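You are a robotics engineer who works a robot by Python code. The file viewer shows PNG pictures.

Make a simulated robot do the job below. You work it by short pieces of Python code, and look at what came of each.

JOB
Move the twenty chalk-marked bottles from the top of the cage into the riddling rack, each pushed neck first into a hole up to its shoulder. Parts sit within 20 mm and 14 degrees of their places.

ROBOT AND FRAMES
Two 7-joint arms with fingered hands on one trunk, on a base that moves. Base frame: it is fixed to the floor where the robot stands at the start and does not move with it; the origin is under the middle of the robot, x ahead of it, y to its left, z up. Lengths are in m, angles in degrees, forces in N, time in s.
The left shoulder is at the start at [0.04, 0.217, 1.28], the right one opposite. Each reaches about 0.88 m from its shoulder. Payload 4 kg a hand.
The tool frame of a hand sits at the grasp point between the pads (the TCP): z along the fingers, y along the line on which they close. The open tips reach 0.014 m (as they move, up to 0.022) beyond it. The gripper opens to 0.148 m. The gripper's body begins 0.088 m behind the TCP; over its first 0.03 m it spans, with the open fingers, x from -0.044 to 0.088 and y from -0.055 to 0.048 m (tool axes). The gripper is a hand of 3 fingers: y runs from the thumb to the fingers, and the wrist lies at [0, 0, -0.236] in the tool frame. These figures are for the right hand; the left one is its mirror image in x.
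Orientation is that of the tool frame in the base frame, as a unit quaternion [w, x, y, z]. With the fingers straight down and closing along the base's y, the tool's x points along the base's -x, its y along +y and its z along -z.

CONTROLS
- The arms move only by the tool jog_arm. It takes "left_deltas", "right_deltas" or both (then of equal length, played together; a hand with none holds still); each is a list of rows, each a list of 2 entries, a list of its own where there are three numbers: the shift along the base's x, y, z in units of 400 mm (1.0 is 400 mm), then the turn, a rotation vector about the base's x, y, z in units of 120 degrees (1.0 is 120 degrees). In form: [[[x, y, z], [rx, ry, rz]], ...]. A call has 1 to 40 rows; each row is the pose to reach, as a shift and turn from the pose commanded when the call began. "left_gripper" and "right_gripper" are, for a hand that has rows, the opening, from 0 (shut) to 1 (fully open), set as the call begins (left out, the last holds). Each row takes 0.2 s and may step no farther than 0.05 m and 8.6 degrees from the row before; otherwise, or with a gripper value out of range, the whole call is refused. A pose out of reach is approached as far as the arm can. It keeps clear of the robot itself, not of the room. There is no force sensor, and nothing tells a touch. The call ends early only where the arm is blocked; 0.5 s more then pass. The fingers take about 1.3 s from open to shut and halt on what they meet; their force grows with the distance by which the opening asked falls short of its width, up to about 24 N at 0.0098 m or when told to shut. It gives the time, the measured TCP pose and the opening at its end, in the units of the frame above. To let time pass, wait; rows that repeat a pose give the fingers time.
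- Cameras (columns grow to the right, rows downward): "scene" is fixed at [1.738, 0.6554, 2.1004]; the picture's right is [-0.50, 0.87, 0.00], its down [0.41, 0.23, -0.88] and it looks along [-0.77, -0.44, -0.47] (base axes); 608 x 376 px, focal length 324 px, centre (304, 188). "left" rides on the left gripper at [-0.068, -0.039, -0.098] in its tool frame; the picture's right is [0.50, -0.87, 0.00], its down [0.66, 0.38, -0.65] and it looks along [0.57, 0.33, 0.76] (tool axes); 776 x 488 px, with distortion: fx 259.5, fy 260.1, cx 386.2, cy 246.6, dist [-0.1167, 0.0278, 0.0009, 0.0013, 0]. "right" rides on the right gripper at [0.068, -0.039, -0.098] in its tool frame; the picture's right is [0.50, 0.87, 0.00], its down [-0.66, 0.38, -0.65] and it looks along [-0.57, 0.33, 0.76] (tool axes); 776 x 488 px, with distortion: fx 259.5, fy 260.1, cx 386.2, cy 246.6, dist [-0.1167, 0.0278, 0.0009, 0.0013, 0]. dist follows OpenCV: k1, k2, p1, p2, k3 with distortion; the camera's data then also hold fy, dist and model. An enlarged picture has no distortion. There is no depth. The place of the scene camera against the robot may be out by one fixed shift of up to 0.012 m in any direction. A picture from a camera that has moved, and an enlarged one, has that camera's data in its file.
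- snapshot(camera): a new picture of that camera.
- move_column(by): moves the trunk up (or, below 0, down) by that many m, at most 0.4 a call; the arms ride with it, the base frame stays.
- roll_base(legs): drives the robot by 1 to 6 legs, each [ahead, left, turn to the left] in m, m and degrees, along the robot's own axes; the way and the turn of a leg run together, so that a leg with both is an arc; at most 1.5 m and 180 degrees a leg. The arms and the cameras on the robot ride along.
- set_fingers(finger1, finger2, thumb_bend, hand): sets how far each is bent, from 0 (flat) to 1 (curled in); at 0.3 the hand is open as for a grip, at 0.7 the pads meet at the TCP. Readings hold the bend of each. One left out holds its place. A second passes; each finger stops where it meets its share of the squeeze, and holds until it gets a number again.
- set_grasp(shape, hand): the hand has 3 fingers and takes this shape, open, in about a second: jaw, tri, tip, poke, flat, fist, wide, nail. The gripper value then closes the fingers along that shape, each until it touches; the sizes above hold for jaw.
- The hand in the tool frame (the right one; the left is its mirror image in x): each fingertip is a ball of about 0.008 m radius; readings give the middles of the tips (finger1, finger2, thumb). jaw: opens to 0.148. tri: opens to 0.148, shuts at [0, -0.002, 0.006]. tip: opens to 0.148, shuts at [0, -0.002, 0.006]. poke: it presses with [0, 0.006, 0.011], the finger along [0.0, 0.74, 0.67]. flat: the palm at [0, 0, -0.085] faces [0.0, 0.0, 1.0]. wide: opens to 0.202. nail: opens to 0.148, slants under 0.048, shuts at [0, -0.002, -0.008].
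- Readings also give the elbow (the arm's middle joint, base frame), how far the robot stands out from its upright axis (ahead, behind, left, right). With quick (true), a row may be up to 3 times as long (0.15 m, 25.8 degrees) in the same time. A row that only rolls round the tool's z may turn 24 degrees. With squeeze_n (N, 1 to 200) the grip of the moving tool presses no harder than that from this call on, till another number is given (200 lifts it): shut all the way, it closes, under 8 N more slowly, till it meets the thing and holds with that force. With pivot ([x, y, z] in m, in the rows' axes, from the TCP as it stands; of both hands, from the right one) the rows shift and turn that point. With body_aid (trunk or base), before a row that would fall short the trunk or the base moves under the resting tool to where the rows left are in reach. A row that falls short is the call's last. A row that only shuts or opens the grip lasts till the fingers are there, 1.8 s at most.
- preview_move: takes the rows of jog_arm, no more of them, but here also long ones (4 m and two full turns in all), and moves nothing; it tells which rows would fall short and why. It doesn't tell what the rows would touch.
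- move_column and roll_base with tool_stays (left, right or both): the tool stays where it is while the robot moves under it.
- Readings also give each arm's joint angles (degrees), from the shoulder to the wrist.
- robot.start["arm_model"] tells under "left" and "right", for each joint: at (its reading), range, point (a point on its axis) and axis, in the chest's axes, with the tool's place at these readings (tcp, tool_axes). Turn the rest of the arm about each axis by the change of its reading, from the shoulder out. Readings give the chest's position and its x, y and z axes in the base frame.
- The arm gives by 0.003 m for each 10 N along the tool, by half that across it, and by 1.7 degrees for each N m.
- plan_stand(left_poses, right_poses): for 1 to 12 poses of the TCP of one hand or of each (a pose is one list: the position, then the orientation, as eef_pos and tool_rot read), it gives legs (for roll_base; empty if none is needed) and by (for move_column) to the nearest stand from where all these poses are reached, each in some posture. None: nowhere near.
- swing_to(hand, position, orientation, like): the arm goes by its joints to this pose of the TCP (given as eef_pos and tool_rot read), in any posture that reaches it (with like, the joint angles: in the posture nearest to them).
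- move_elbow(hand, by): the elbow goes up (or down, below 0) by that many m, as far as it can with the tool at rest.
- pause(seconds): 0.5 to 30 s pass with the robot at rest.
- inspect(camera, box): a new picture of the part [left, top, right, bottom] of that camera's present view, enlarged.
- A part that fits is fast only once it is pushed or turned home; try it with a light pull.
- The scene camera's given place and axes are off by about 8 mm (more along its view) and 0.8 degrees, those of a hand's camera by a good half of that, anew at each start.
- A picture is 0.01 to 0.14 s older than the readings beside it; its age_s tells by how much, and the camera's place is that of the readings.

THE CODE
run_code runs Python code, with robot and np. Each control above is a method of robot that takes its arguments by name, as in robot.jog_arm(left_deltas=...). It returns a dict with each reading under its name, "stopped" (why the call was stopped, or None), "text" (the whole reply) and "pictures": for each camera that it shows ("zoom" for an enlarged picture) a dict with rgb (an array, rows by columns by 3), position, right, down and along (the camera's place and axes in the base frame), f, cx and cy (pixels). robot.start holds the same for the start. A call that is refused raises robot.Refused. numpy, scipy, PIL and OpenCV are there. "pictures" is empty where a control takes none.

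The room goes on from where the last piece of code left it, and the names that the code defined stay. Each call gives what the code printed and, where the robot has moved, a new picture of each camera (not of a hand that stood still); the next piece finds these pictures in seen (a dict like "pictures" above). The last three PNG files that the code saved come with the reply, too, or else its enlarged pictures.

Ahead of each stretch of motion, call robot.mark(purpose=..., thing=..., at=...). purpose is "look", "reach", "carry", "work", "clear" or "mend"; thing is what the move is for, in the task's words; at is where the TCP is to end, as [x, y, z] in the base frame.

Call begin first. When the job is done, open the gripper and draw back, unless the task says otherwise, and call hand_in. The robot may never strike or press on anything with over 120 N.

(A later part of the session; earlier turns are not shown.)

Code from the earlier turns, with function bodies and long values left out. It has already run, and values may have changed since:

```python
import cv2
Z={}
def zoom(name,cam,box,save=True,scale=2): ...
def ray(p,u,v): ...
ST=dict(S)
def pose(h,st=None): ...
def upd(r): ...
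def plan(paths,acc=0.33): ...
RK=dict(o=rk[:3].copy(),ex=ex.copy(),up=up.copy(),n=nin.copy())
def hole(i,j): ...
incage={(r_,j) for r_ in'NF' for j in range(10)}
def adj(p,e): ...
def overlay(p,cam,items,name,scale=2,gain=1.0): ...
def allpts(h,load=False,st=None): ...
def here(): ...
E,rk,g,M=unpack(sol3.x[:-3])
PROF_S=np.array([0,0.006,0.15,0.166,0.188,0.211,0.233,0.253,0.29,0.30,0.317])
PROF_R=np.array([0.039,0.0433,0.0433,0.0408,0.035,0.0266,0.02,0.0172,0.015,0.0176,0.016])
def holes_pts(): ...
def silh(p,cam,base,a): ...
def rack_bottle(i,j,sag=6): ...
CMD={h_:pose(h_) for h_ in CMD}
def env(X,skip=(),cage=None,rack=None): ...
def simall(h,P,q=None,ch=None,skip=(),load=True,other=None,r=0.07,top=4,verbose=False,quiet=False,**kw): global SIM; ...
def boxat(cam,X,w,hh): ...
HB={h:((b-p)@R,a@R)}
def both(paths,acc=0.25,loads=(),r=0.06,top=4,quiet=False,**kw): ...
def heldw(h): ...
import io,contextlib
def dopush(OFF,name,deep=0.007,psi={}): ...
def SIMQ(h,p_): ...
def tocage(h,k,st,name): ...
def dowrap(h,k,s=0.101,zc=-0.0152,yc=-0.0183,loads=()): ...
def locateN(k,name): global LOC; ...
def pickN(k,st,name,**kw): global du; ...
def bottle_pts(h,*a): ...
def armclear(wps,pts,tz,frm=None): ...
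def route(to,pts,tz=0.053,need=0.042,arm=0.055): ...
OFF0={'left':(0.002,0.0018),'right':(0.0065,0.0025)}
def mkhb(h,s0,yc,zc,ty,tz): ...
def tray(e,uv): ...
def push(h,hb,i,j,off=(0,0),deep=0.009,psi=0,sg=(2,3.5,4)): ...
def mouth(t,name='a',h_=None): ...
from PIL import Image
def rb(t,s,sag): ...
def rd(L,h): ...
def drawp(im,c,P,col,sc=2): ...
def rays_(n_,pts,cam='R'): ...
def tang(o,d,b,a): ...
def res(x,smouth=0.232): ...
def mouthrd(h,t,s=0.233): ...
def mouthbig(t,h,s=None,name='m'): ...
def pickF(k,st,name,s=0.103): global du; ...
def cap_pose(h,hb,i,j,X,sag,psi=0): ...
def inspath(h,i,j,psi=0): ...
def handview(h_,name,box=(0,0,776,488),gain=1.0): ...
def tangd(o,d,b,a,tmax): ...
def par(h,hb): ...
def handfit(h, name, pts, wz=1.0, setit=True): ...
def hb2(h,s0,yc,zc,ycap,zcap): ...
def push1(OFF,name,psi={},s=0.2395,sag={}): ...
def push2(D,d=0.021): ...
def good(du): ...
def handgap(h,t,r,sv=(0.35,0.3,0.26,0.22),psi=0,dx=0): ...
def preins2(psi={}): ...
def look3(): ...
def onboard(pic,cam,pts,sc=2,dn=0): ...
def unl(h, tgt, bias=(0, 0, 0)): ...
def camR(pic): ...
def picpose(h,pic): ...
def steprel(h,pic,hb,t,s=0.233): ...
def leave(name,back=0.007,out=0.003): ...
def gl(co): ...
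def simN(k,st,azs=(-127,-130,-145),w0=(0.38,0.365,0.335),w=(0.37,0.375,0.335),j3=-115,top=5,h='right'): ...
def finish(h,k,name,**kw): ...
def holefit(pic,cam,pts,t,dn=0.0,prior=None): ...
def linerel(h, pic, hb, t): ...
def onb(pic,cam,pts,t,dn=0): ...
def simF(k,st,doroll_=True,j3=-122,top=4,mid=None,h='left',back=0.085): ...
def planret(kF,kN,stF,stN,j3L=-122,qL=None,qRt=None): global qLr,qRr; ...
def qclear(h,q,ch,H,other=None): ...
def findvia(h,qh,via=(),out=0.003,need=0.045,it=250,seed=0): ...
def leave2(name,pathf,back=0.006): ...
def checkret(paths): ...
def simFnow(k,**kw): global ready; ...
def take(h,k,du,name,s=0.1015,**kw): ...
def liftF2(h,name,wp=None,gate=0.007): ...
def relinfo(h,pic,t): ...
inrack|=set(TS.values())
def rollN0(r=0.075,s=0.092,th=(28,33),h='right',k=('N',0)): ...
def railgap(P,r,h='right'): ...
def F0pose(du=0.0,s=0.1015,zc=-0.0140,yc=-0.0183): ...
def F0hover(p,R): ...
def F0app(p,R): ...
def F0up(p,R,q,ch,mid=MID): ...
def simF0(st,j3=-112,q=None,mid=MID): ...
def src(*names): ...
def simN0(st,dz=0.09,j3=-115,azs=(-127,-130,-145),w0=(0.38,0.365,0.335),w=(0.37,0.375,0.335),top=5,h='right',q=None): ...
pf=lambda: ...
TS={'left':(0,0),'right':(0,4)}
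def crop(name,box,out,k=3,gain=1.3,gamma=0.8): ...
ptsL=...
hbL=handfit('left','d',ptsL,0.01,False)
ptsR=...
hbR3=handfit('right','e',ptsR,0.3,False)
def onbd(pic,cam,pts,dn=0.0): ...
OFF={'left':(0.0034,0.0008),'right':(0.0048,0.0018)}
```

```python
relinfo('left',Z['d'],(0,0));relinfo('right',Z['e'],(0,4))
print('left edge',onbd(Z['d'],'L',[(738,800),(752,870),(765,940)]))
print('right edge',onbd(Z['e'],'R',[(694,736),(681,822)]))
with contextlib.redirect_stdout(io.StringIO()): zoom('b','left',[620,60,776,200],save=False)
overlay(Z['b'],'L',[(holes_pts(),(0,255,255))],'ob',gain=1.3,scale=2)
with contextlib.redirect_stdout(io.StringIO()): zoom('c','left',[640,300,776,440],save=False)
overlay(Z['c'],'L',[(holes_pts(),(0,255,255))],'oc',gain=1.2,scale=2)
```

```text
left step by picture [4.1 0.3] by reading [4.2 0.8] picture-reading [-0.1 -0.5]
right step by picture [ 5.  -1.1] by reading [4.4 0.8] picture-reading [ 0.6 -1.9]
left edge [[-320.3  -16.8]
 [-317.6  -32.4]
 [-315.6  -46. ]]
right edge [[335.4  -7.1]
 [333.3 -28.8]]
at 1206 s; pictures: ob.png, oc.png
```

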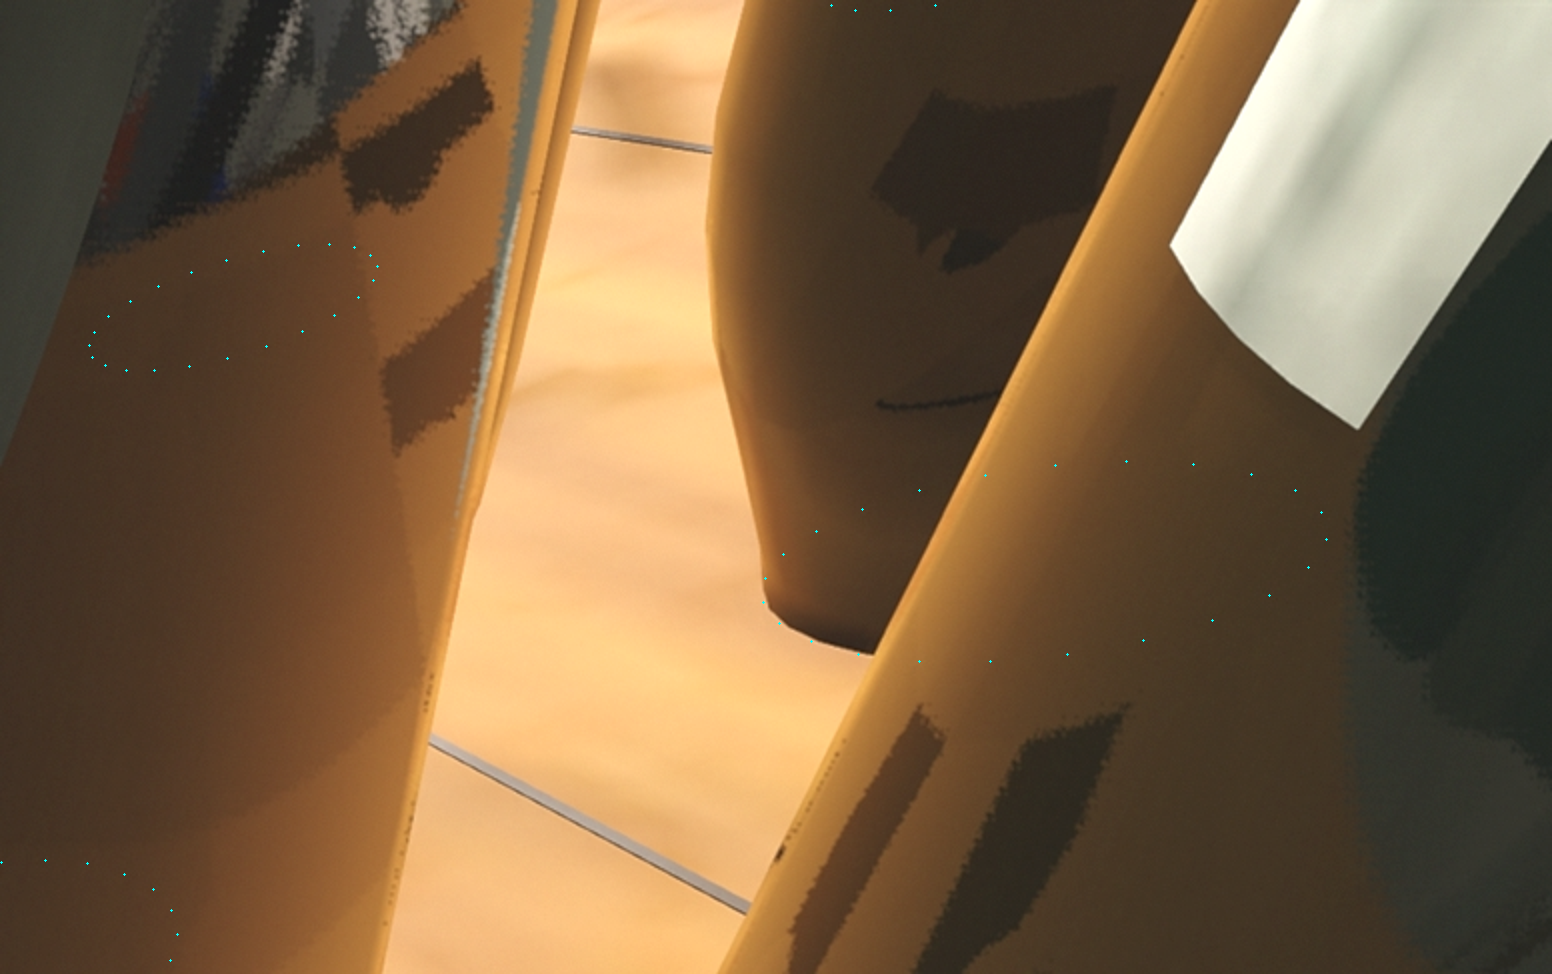

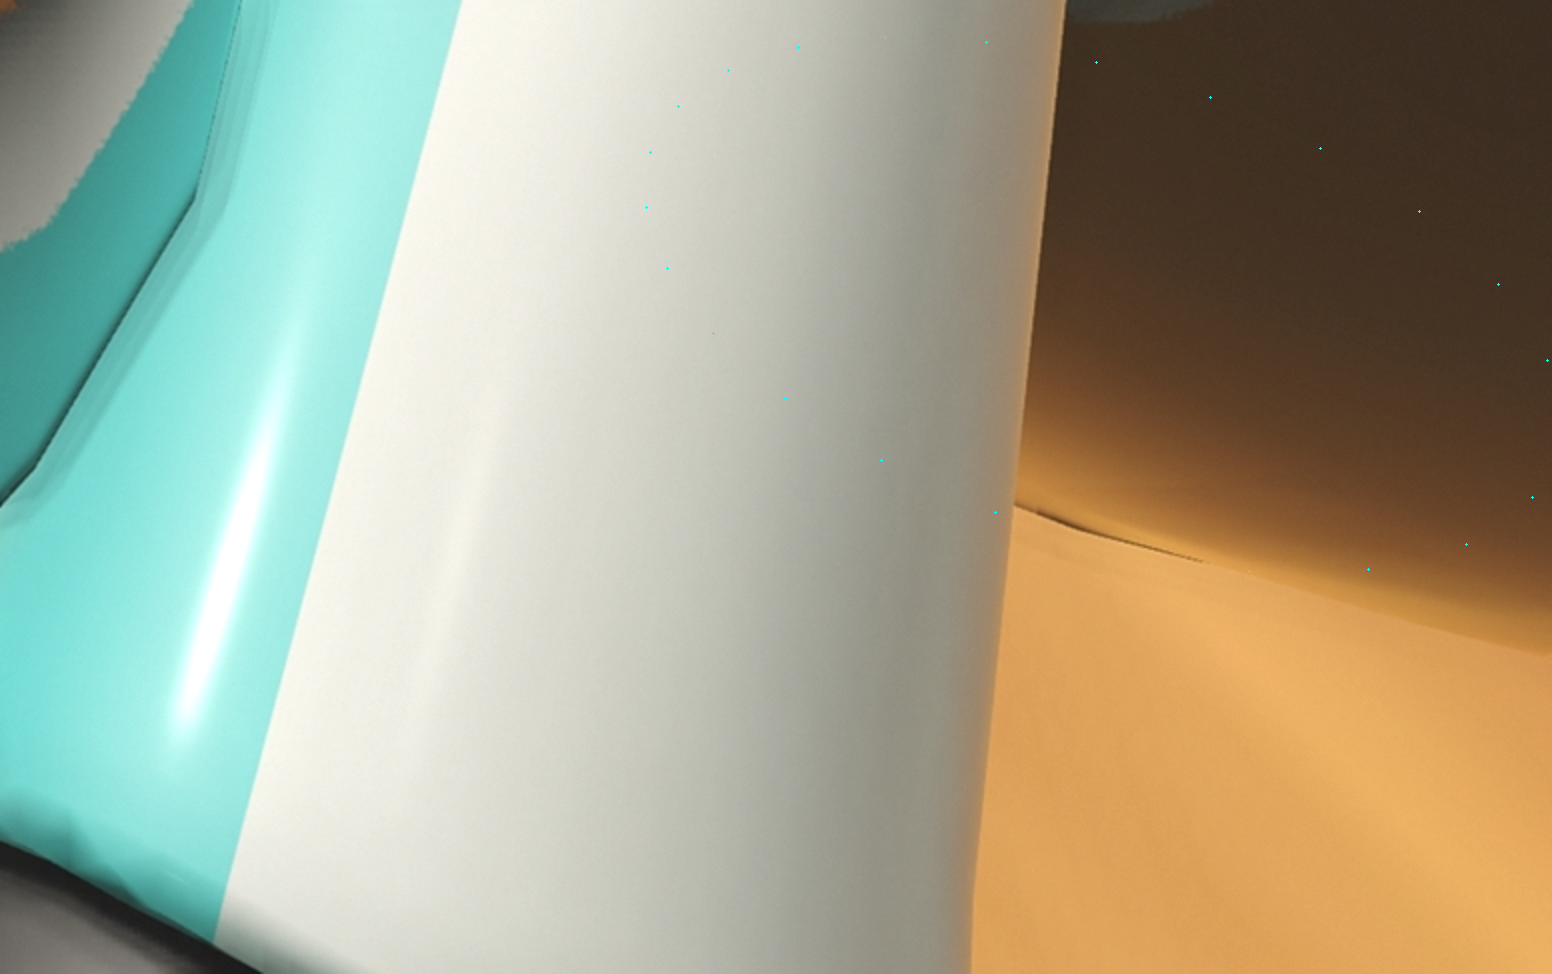

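```python
print('11',holefit(Z['b'],'L',[(763,580),(768,605),(790,628),(830,645),(873,655)],(1,1),prior=(0.002,0.001)));relinfo('left',Z['b'],(0,0))
print('01',holefit(Z['c'],'L',[(1020,506),(1080,528),(1140,546),(1200,560)],(0,1),prior=(0.002,0.001)));relinfo('left',Z['c'],(0,0))
for dn in(-0.003,0.003):
    print(dn,holefit(Z['b'],'L',[(763,580),(768,605),(790,628),(830,645),(873,655)],(1,1),dn=dn,prior=(0.002,0.001))[0],holefit(Z['c'],'L',[(1020,506),(1080,528),(1140,546),(1200,560)],(0,1),dn=dn,prior=(0.002,0.001))[0])
print(np.interp([0.223,0.233,0.2385],PROF_S,PROF_R))
print(handfit('left','d',[(20,496),(150,557),(260,601),(400,657),(500,698),(612,746),(753,800),(862,846),(965,864),(1040,858),(1112,829),(1351,5),(1333,100),(1313,205),(1298,275)],0.01,False))
```

```text
11 (array([0.0842, 0.0089]), array([ 3.1, -1.3, -2.9, -0.7,  2.8]))
left step by picture [4.1 0.3] by reading [4.2 0.8] picture-reading [-0.1 -0.5]
01 (array([ 0.0024, -0.0005]), array([-0., -0.,  0.,  0.]))
left step by picture [4.1 0.3] by reading [4.2 0.8] picture-reading [-0.1 -0.5]
-0.003 [0.0811 0.0056] [ 0.001  -0.0012]
0.003 [0.0873 0.0121] [0.0037 0.0001]
[0.023  0.02   0.0192]
left was [ 0.1025 -0.0168 -0.0324  1.577   4.1512] cap [ 0.2138 -0.0109 -0.0168] 
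  now [ 0.1031 -0.0168 -0.0324  1.776   4.1174] cap [ 0.2132 -0.0102 -0.0171] res [-0.5  0.1  0.1 -0.   0.1  0.5 -0.   0.5 -0.9 -0.2  0.4 -0.2 -0.1  0.2  0.2  0.3 -0.   0. ]
(array([-0.1028, -0.02  , -0.0397]), array([0.997 , 0.0309, 0.0716]))
at 1206 s; pictures: none, as the robot has not moved
```

```python
push2({'left':(-0.0012,0.0),'right':(0.0,0.0005)},d=0.0205)
print(ST['left_fingertips'],ST['right_fingertips'])
for h_ in TS: print(h_,'lag mm',np.round(1000*np.array([(CMD[h_][0]-pose(h_)[0])@RK[k_] for k_ in('ex','up','n')]),1))
mouthbig(TS['right'],'right')
handview('left','d',(150,130,700,476),1.3)
```

```text
left C [-0.7648  0.8635  0.7213] err(tool) mm [-5.2  1.8  1.3] deg [-0.03  0.07 -0.06] w 0.0729 q [53.3, 31.8, -82.9, 63.8, 50.1, 107.8, 24.7] elb [-0.886   0.5234  0.6466] t 1207.8
right C [-0.2304  0.862   0.7219] err(tool) mm [5.7 1.5 1.2] deg [-0.27 -0.3   0.23] w 0.0759 q [34.6, 19.3, -29.9, 61.0, 18.3, 74.7, 54.7] elb [-0.1825  0.4653  0.5677] t 1207.8
cap vs hole mm (right, up, in) [ 3.3  6.1 92.3] axis deg [0.1 2.9]
cap vs hole mm (right, up, in) [ 3.9  7.8 91.1] axis deg [-0.4  3. ]
[-0.4947, 0.2485, 0.8394] [-0.4948, 0.2534, 0.8384]
[[-0.0094, 0.0177, -0.001], [0.008, 0.0223, -0.0023], [-0.0001, -0.0628, 0.0043]] [[0.0176, 0.0206, 0.0002], [-0.0184, 0.0244, 0.0015], [-0.0001, -0.0655, 0.0046]]
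left lag mm [ 2.  -1.4  5.1]
right lag mm [-1.5 -1.4  5.6]
at 1211 s; pictures: scene, right, left, oa.png, m.png, od.png
```

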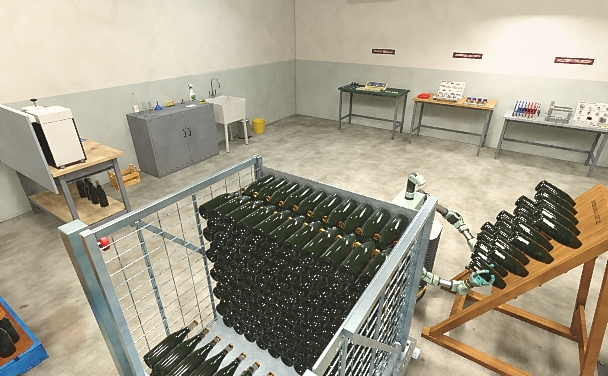

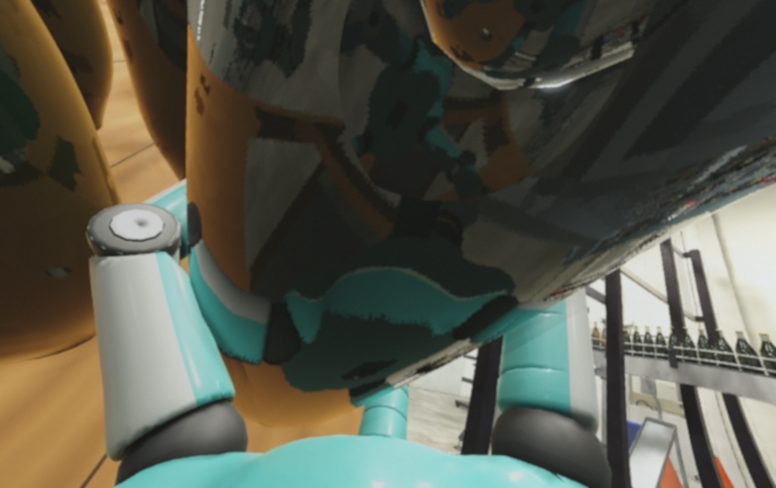

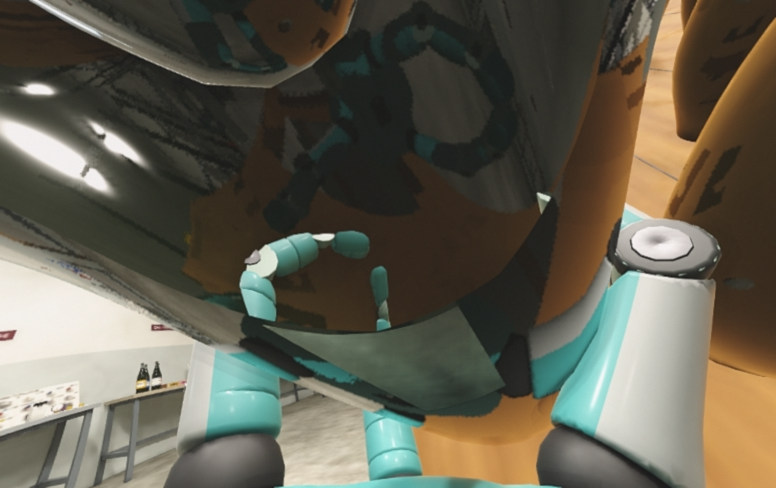

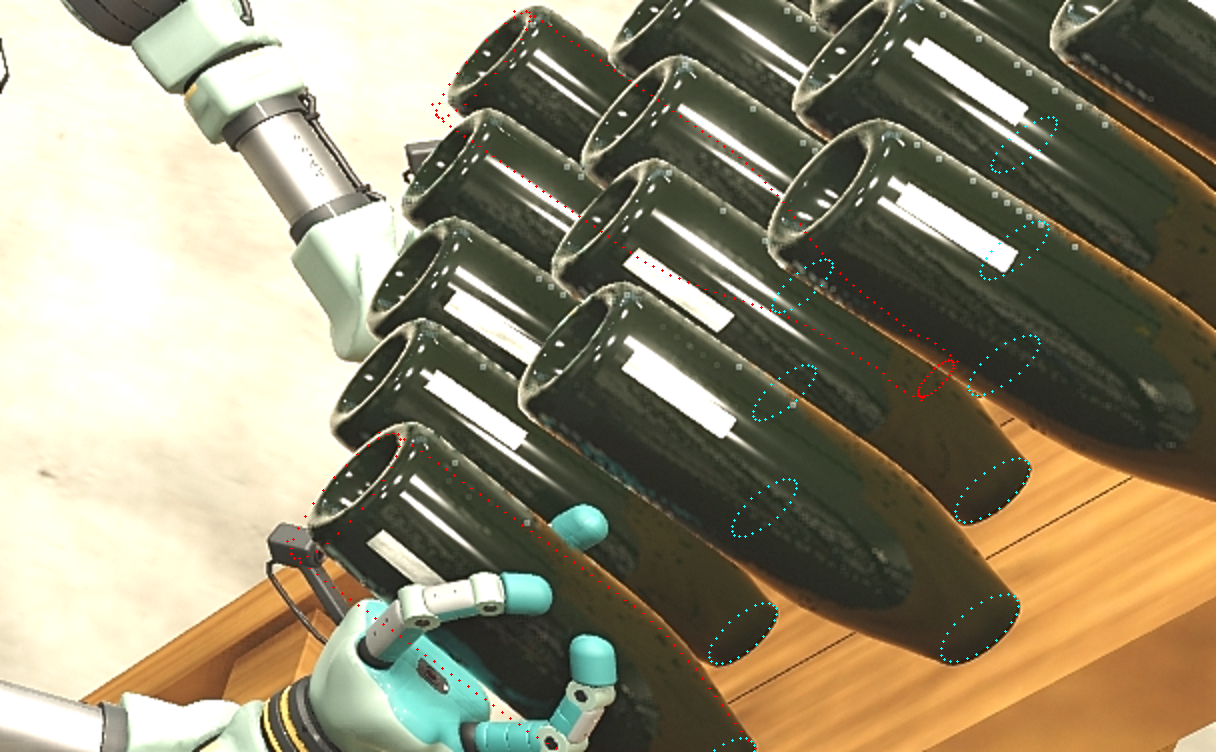

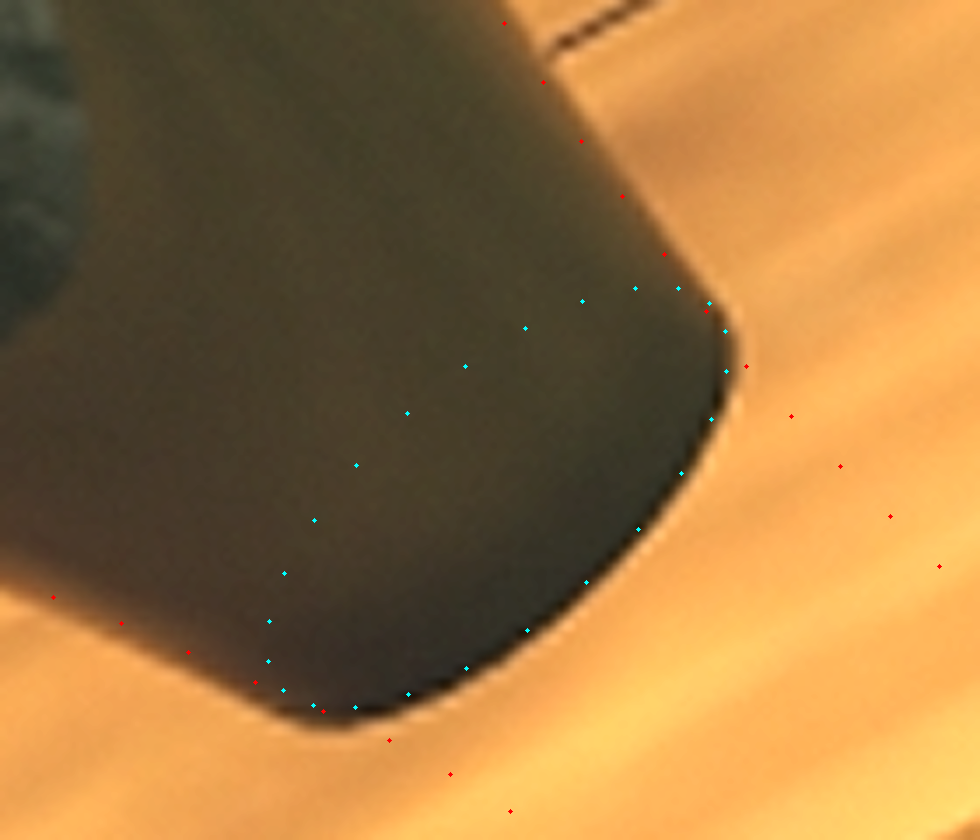

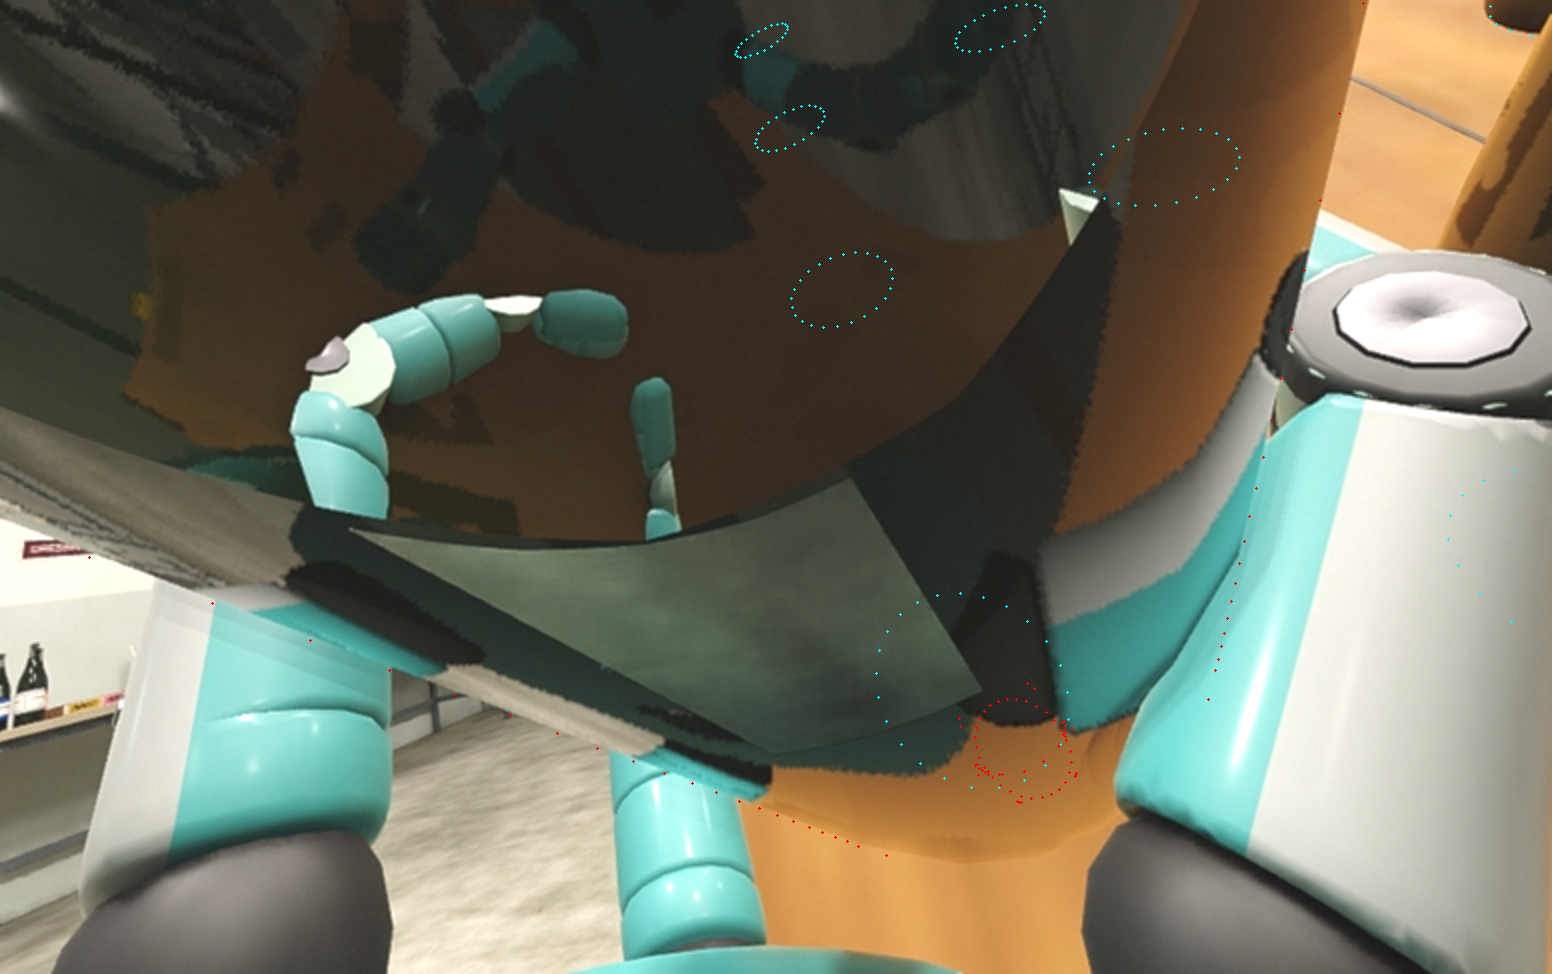

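```python
inrack|=set(TS.values())
def finalpath(h,out=0.006):
    p,R=pose(h);sg=-1 if h=='left' else 1;ex_=RK['ex']*sg;up_,nn=RK['up'],RK['n']
    return [(p-0.012*up_+out*0.4*ex_-0.002*nn,R,0.1,0.003),(p-0.095*up_-0.012*nn+out*ex_,R,0.6,0.04),(p-0.13*up_-0.17*nn+0.03*ex_,R,1)]
pf=lambda:{h_:finalpath(h_) for h_ in TS}
both(pf(),acc=0.3,r=0.075,top=5,skip=tuple(TS.values()),cage=())
for h_ in TS:
    P=plan({h_:pf()[h_]},0.3)[h_];simall(h_,P,load=False,r=0.075,cage=(),top=4)
    print(np.degrees(SIM['Q'])[::3].round().astype(int))
```

```text
{'deg': [29, 52, -77, 104, 30, 119, 0], 'err': 0.0001, 'margin': (40.0, 4, 10), 'dq': 12, 'n': 11, 'elb': [-0.99, 0.39, 0.63], 'clear': [('hand-r01', (0.016, 0, 23)), ('hand-board', (0.047, 0, 0)), ('arm-board', (0.063, 0, 9)), ('hand-r10', (0.07, 0, 10)), ('hand-r11', (0.082, 0, 20))]}
{'deg': [0, 33, -22, 102, 23, 75, 43], 'err': 0.0001, 'margin': (42.0, 4, 10), 'dq': 12, 'n': 11, 'elb': [-0.1, 0.27, 0.53], 'clear': [('hand-r03', (0.023, 3, 20)), ('hand-board', (0.049, 0, 10)), ('arm-board', (0.065, 0, 9)), ('hand-r14', (0.073, 0, 0)), ('hand-r13', (0.085, 0, 20))]}
{'deg': [29, 52, -77, 104, 30, 119, 0], 'err': 0.0001, 'margin': (40.0, 4, 10), 'dq': 12, 'n': 11, 'elb': [-0.99, 0.39, 0.63], 'clear': [('hand-r00', (-0.006, 0, 16)), ('hand-r01', (0.016, 0, 23)), ('hand-board', (0.047, 0, 0)), ('arm-board', (0.063, 0, 9))]}
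[[ 53  31 -83  62  50 108  26]
 [ 49  31 -83  62  46 112  24]
 [ 39  39 -80  78  37 118  13]
 [ 30  51 -77 102  31 118   1]]
{'deg': [0, 33, -22, 102, 23, 75, 43], 'err': 0.0001, 'margin': (42.0, 4, 10), 'dq': 12, 'n': 11, 'elb': [-0.1, 0.27, 0.53], 'clear': [('hand-r04', (-0.01, 0, 26)), ('hand-r03', (0.023, 3, 20)), ('hand-board', (0.049, 0, 10)), ('arm-board', (0.065, 0, 9))]}
[[ 35  19 -30  59  17  76  55]
 [ 31  19 -30  59  15  80  54]
 [ 17  25 -28  76  16  81  49]
 [  1  32 -22 100  23  75  44]]
at 1211 s; pictures: none, as the robot has not moved
```

```python
leave2('bottles 19 and 20',pf,back=0.006)
print(ST['left_gripper_width'],ST['right_gripper_width'],here())
```

```text
left C [-0.7599  0.8609  0.716 ] err(tool) mm [ 1.4 -2.9 -2.5] deg [ 0.59 -0.57 -0.39] w 0.1412 q [52.7, 31.6, -82.6, 63.8, 48.3, 108.7, 24.4] elb [-0.8884  0.5213  0.6474] t 1213.6
right C [-0.2338  0.8597  0.7171] err(tool) mm [-0.8 -1.8 -1.9] deg [0.33 0.71 0.66] w 0.1414 q [34.7, 19.1, -30.3, 59.8, 16.5, 77.3, 54.8] elb [-0.1871  0.4685  0.5677] t 1213.6
left C [-0.7949  0.6495  0.6912] err(tool) mm [0.7 2.1 0.2] deg [ 0.11 -0.1   0.06] w 0.1298 q [27.9, 52.3, -75.8, 105.1, 29.5, 118.3, -0.7] elb [-0.9935  0.3864  0.6244] t 1217.7
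right C [-0.2019  0.6497  0.6903] err(tool) mm [-2.5  0.1 -0.2] deg [-0.07  0.05 -0.24] w 0.1287 q [-1.1, 32.9, -21.5, 102.3, 22.1, 75.0, 42.9] elb [-0.1034  0.2671  0.5229] t 1217.7
0.1298 0.1287 (np.float64(-0.5100883531449729), np.float64(0.2109036543542457), np.float64(88.89741112048833))
at 1218 s; pictures: scene, right, left, oa.png
```

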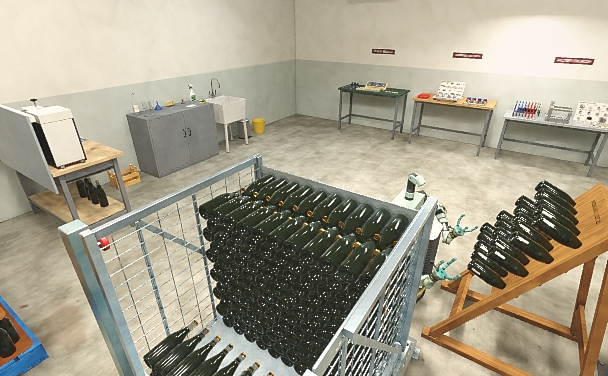

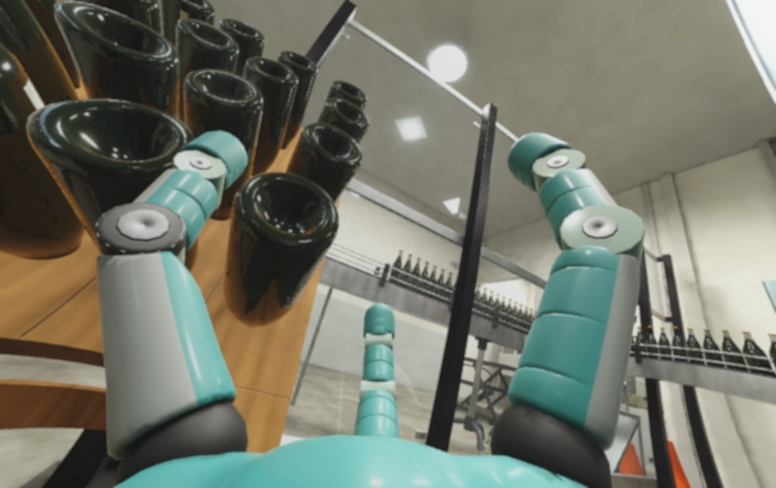

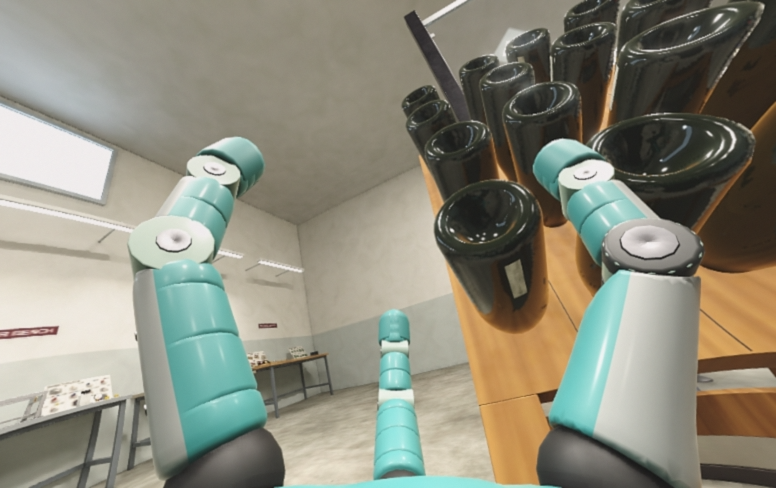

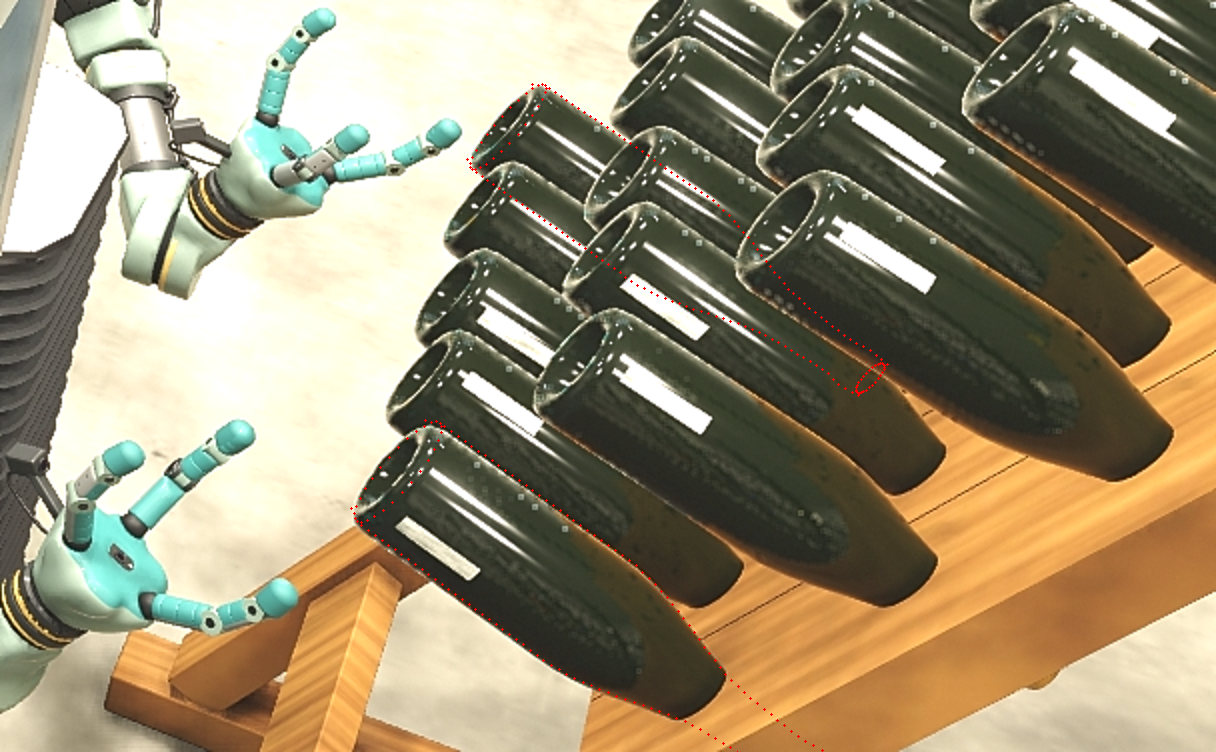

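```python
with contextlib.redirect_stdout(io.StringIO()):
    zoom('a','scene',[455,170,608,300],save=False)
pic=Z['a'];print(pic['rgb'].shape)
items=[]
for t in sorted(inrack):
    b_,a_=rack_bottle(*t);e1=RK['ex'];e2=np.cross(a_,e1);tt=np.linspace(0,2*np.pi,40)[:,None]
    items.append((b_+0.004*a_+0.042*(np.cos(tt)*e1+np.sin(tt)*e2),(255,0,0)))
overlay(pic,'S',items+[(holes_pts(),(0,255,255))],'oa',gain=1.2,scale=3)
with contextlib.redirect_stdout(io.StringIO()):
    zoom('b','scene',[185,145,445,310],save=False)
Image.fromarray(np.clip(Z['b']['rgb']*1.3,0,255).astype(np.uint8)).resize((1216,int(1216*Z['b']['rgb'].shape[0]/Z['b']['rgb'].shape[1])),Image.BICUBIC).save('ob.png')
s0=robot.start['pictures']['scene']['rgb'];s1=robot.snapshot(camera='scene')['pictures']['scene']['rgb']
Image.fromarray(np.vstack([s0,s1])).resize((1216,1504),Image.BICUBIC).save('oc.png')
print(len(inrack),incage)
```

```text
(376, 608, 3)
20 set()
at 1218 s; pictures: oa.png, ob.png, oc.png
```

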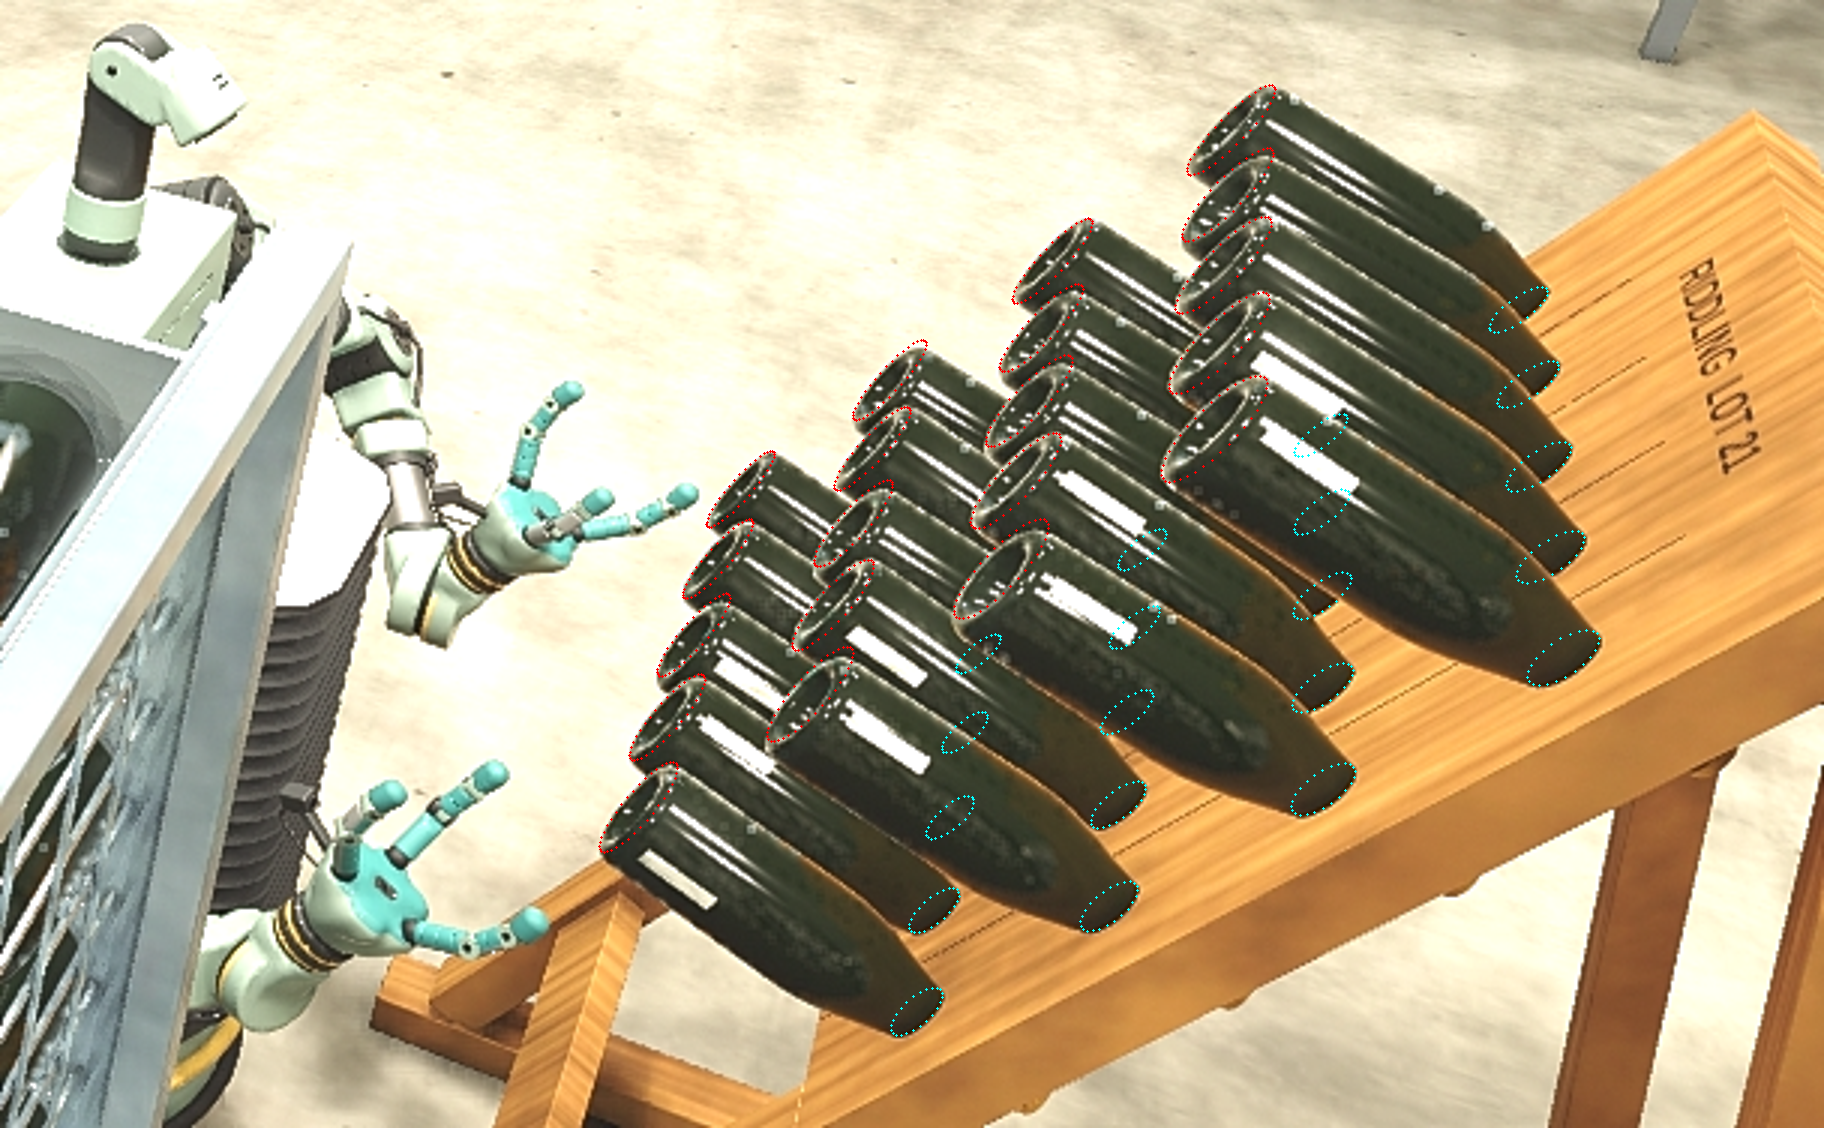

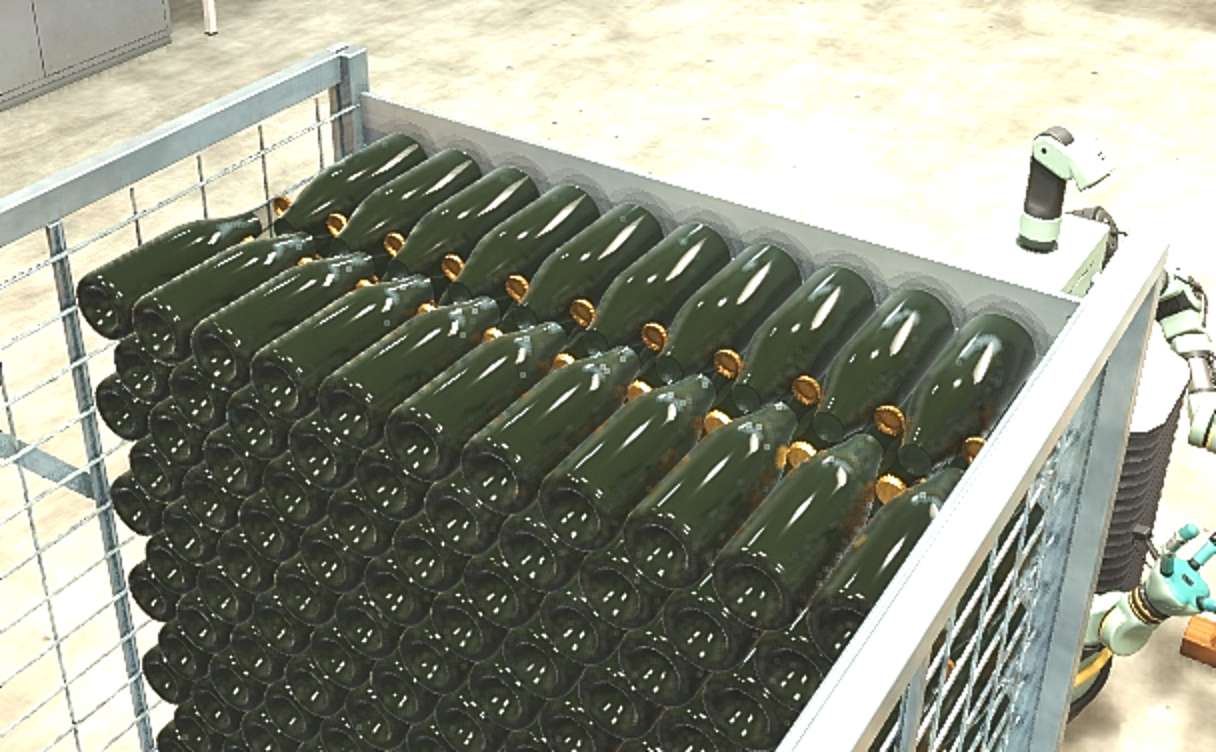

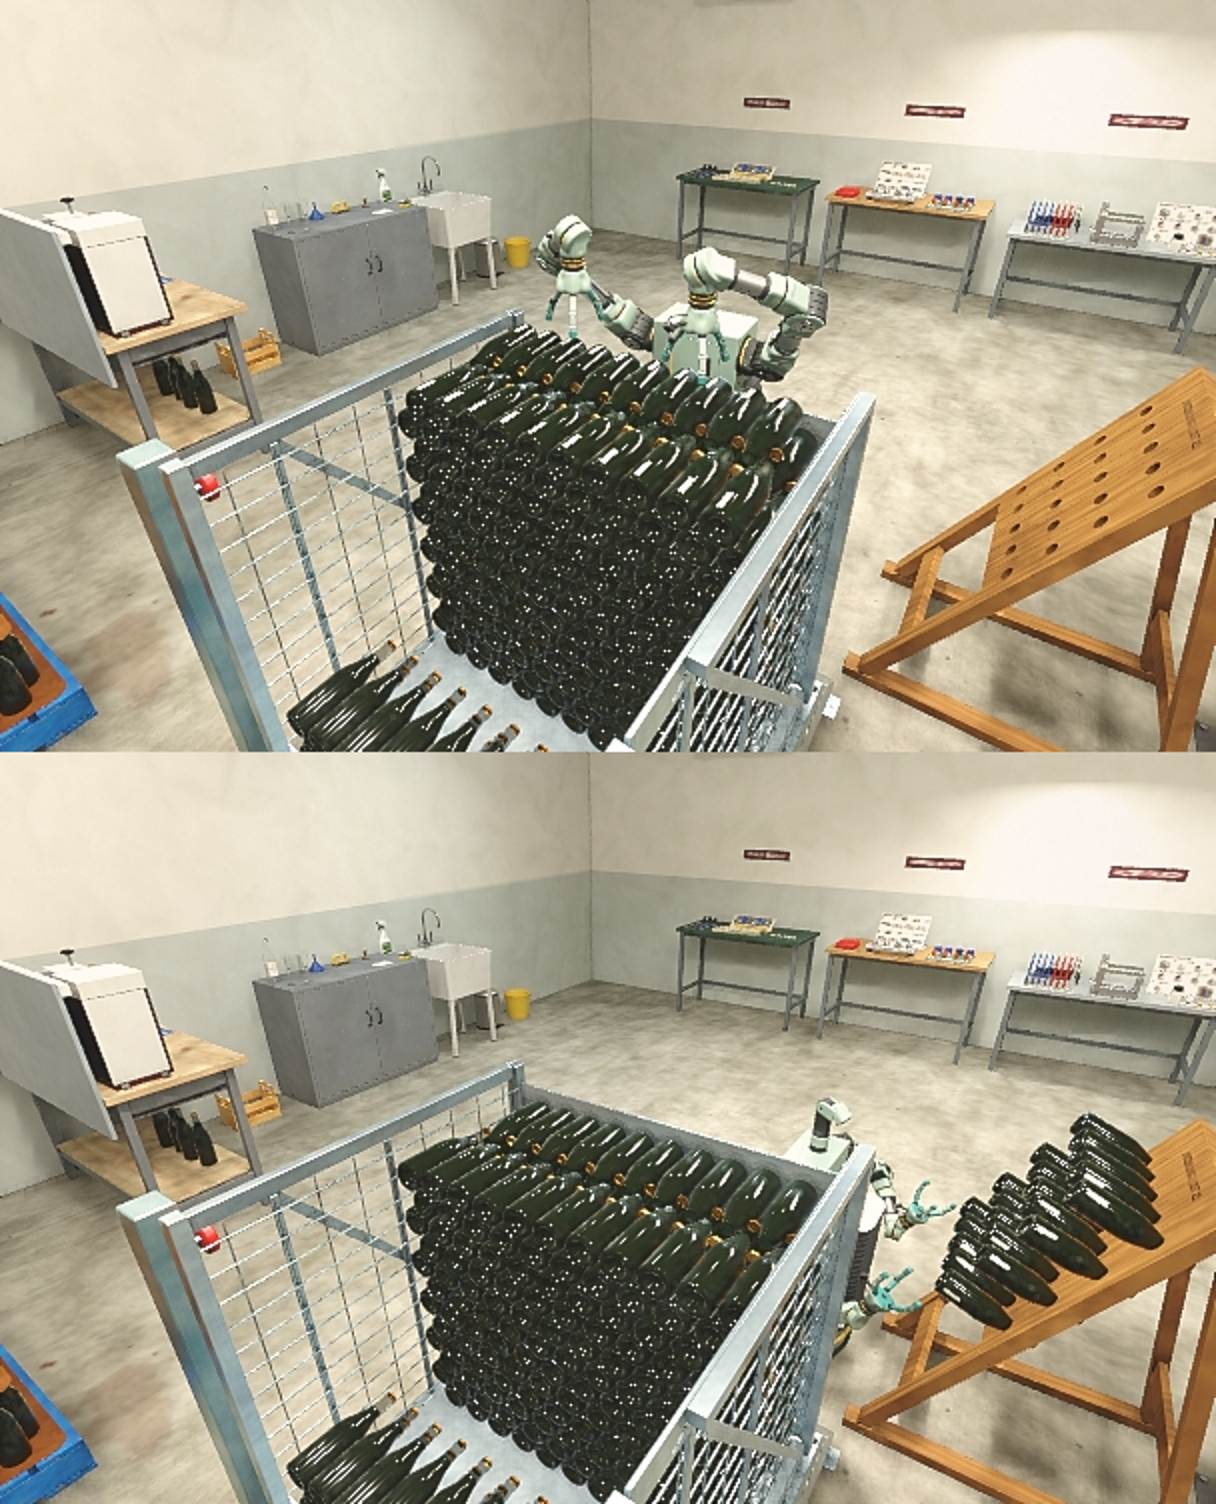

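```python
for h_ in('left','right'):
    X=allpts(h_);print(h_,sorted((round(float((d-X[:,3]).min()),3),n) for n,d in env(X[:,:3],cage=()).items())[:3])
a0=robot.inspect(camera='scene',box=[455,170,608,300])['pictures']['zoom']['rgb'].astype(float)
r=upd(robot.pause(seconds=3))
a1=robot.inspect(camera='scene',box=[455,170,608,300])['pictures']['zoom']['rgb'].astype(float)
d_=cv2.GaussianBlur(np.abs(a1-a0).mean(2),(0,0),1.5)[:,228:];print('max diff',d_.max().round(1),'mean',d_.mean().round(2))
```

```text
left [(0.064, 'r00'), (0.099, 'r01'), (0.196, 'r02')]
right [(0.069, 'r04'), (0.101, 'r03'), (0.2, 'r02')]
max diff 4.6 mean 0.79
at 1221 s; pictures: scene, 982_zoom.png, 984_zoom.png
```

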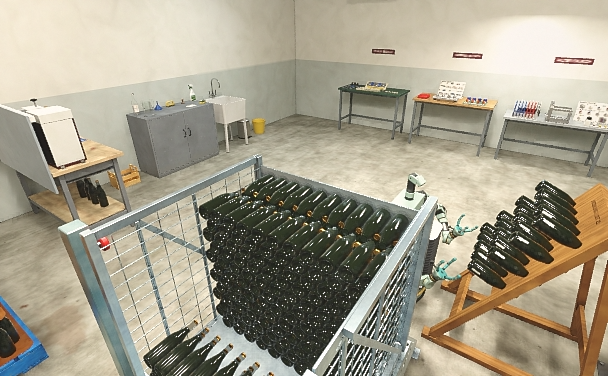

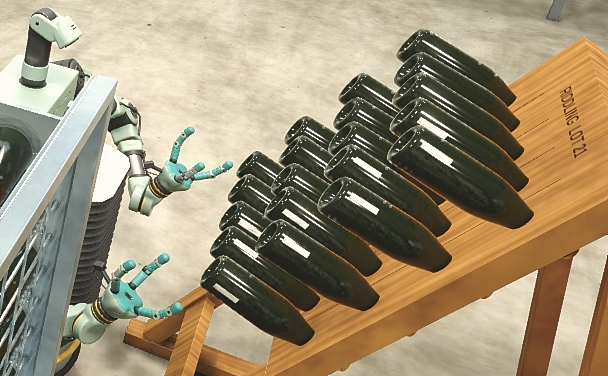

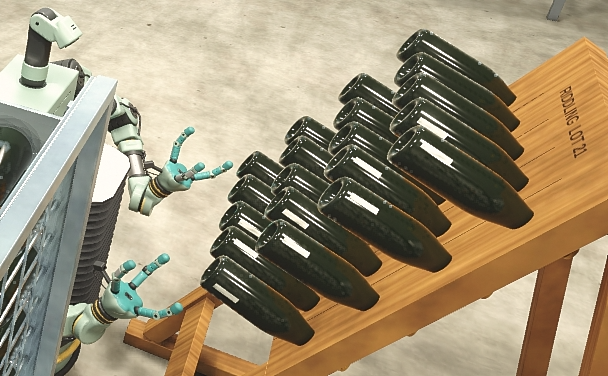

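Request:
hand_in()

```text
Handed in.
```

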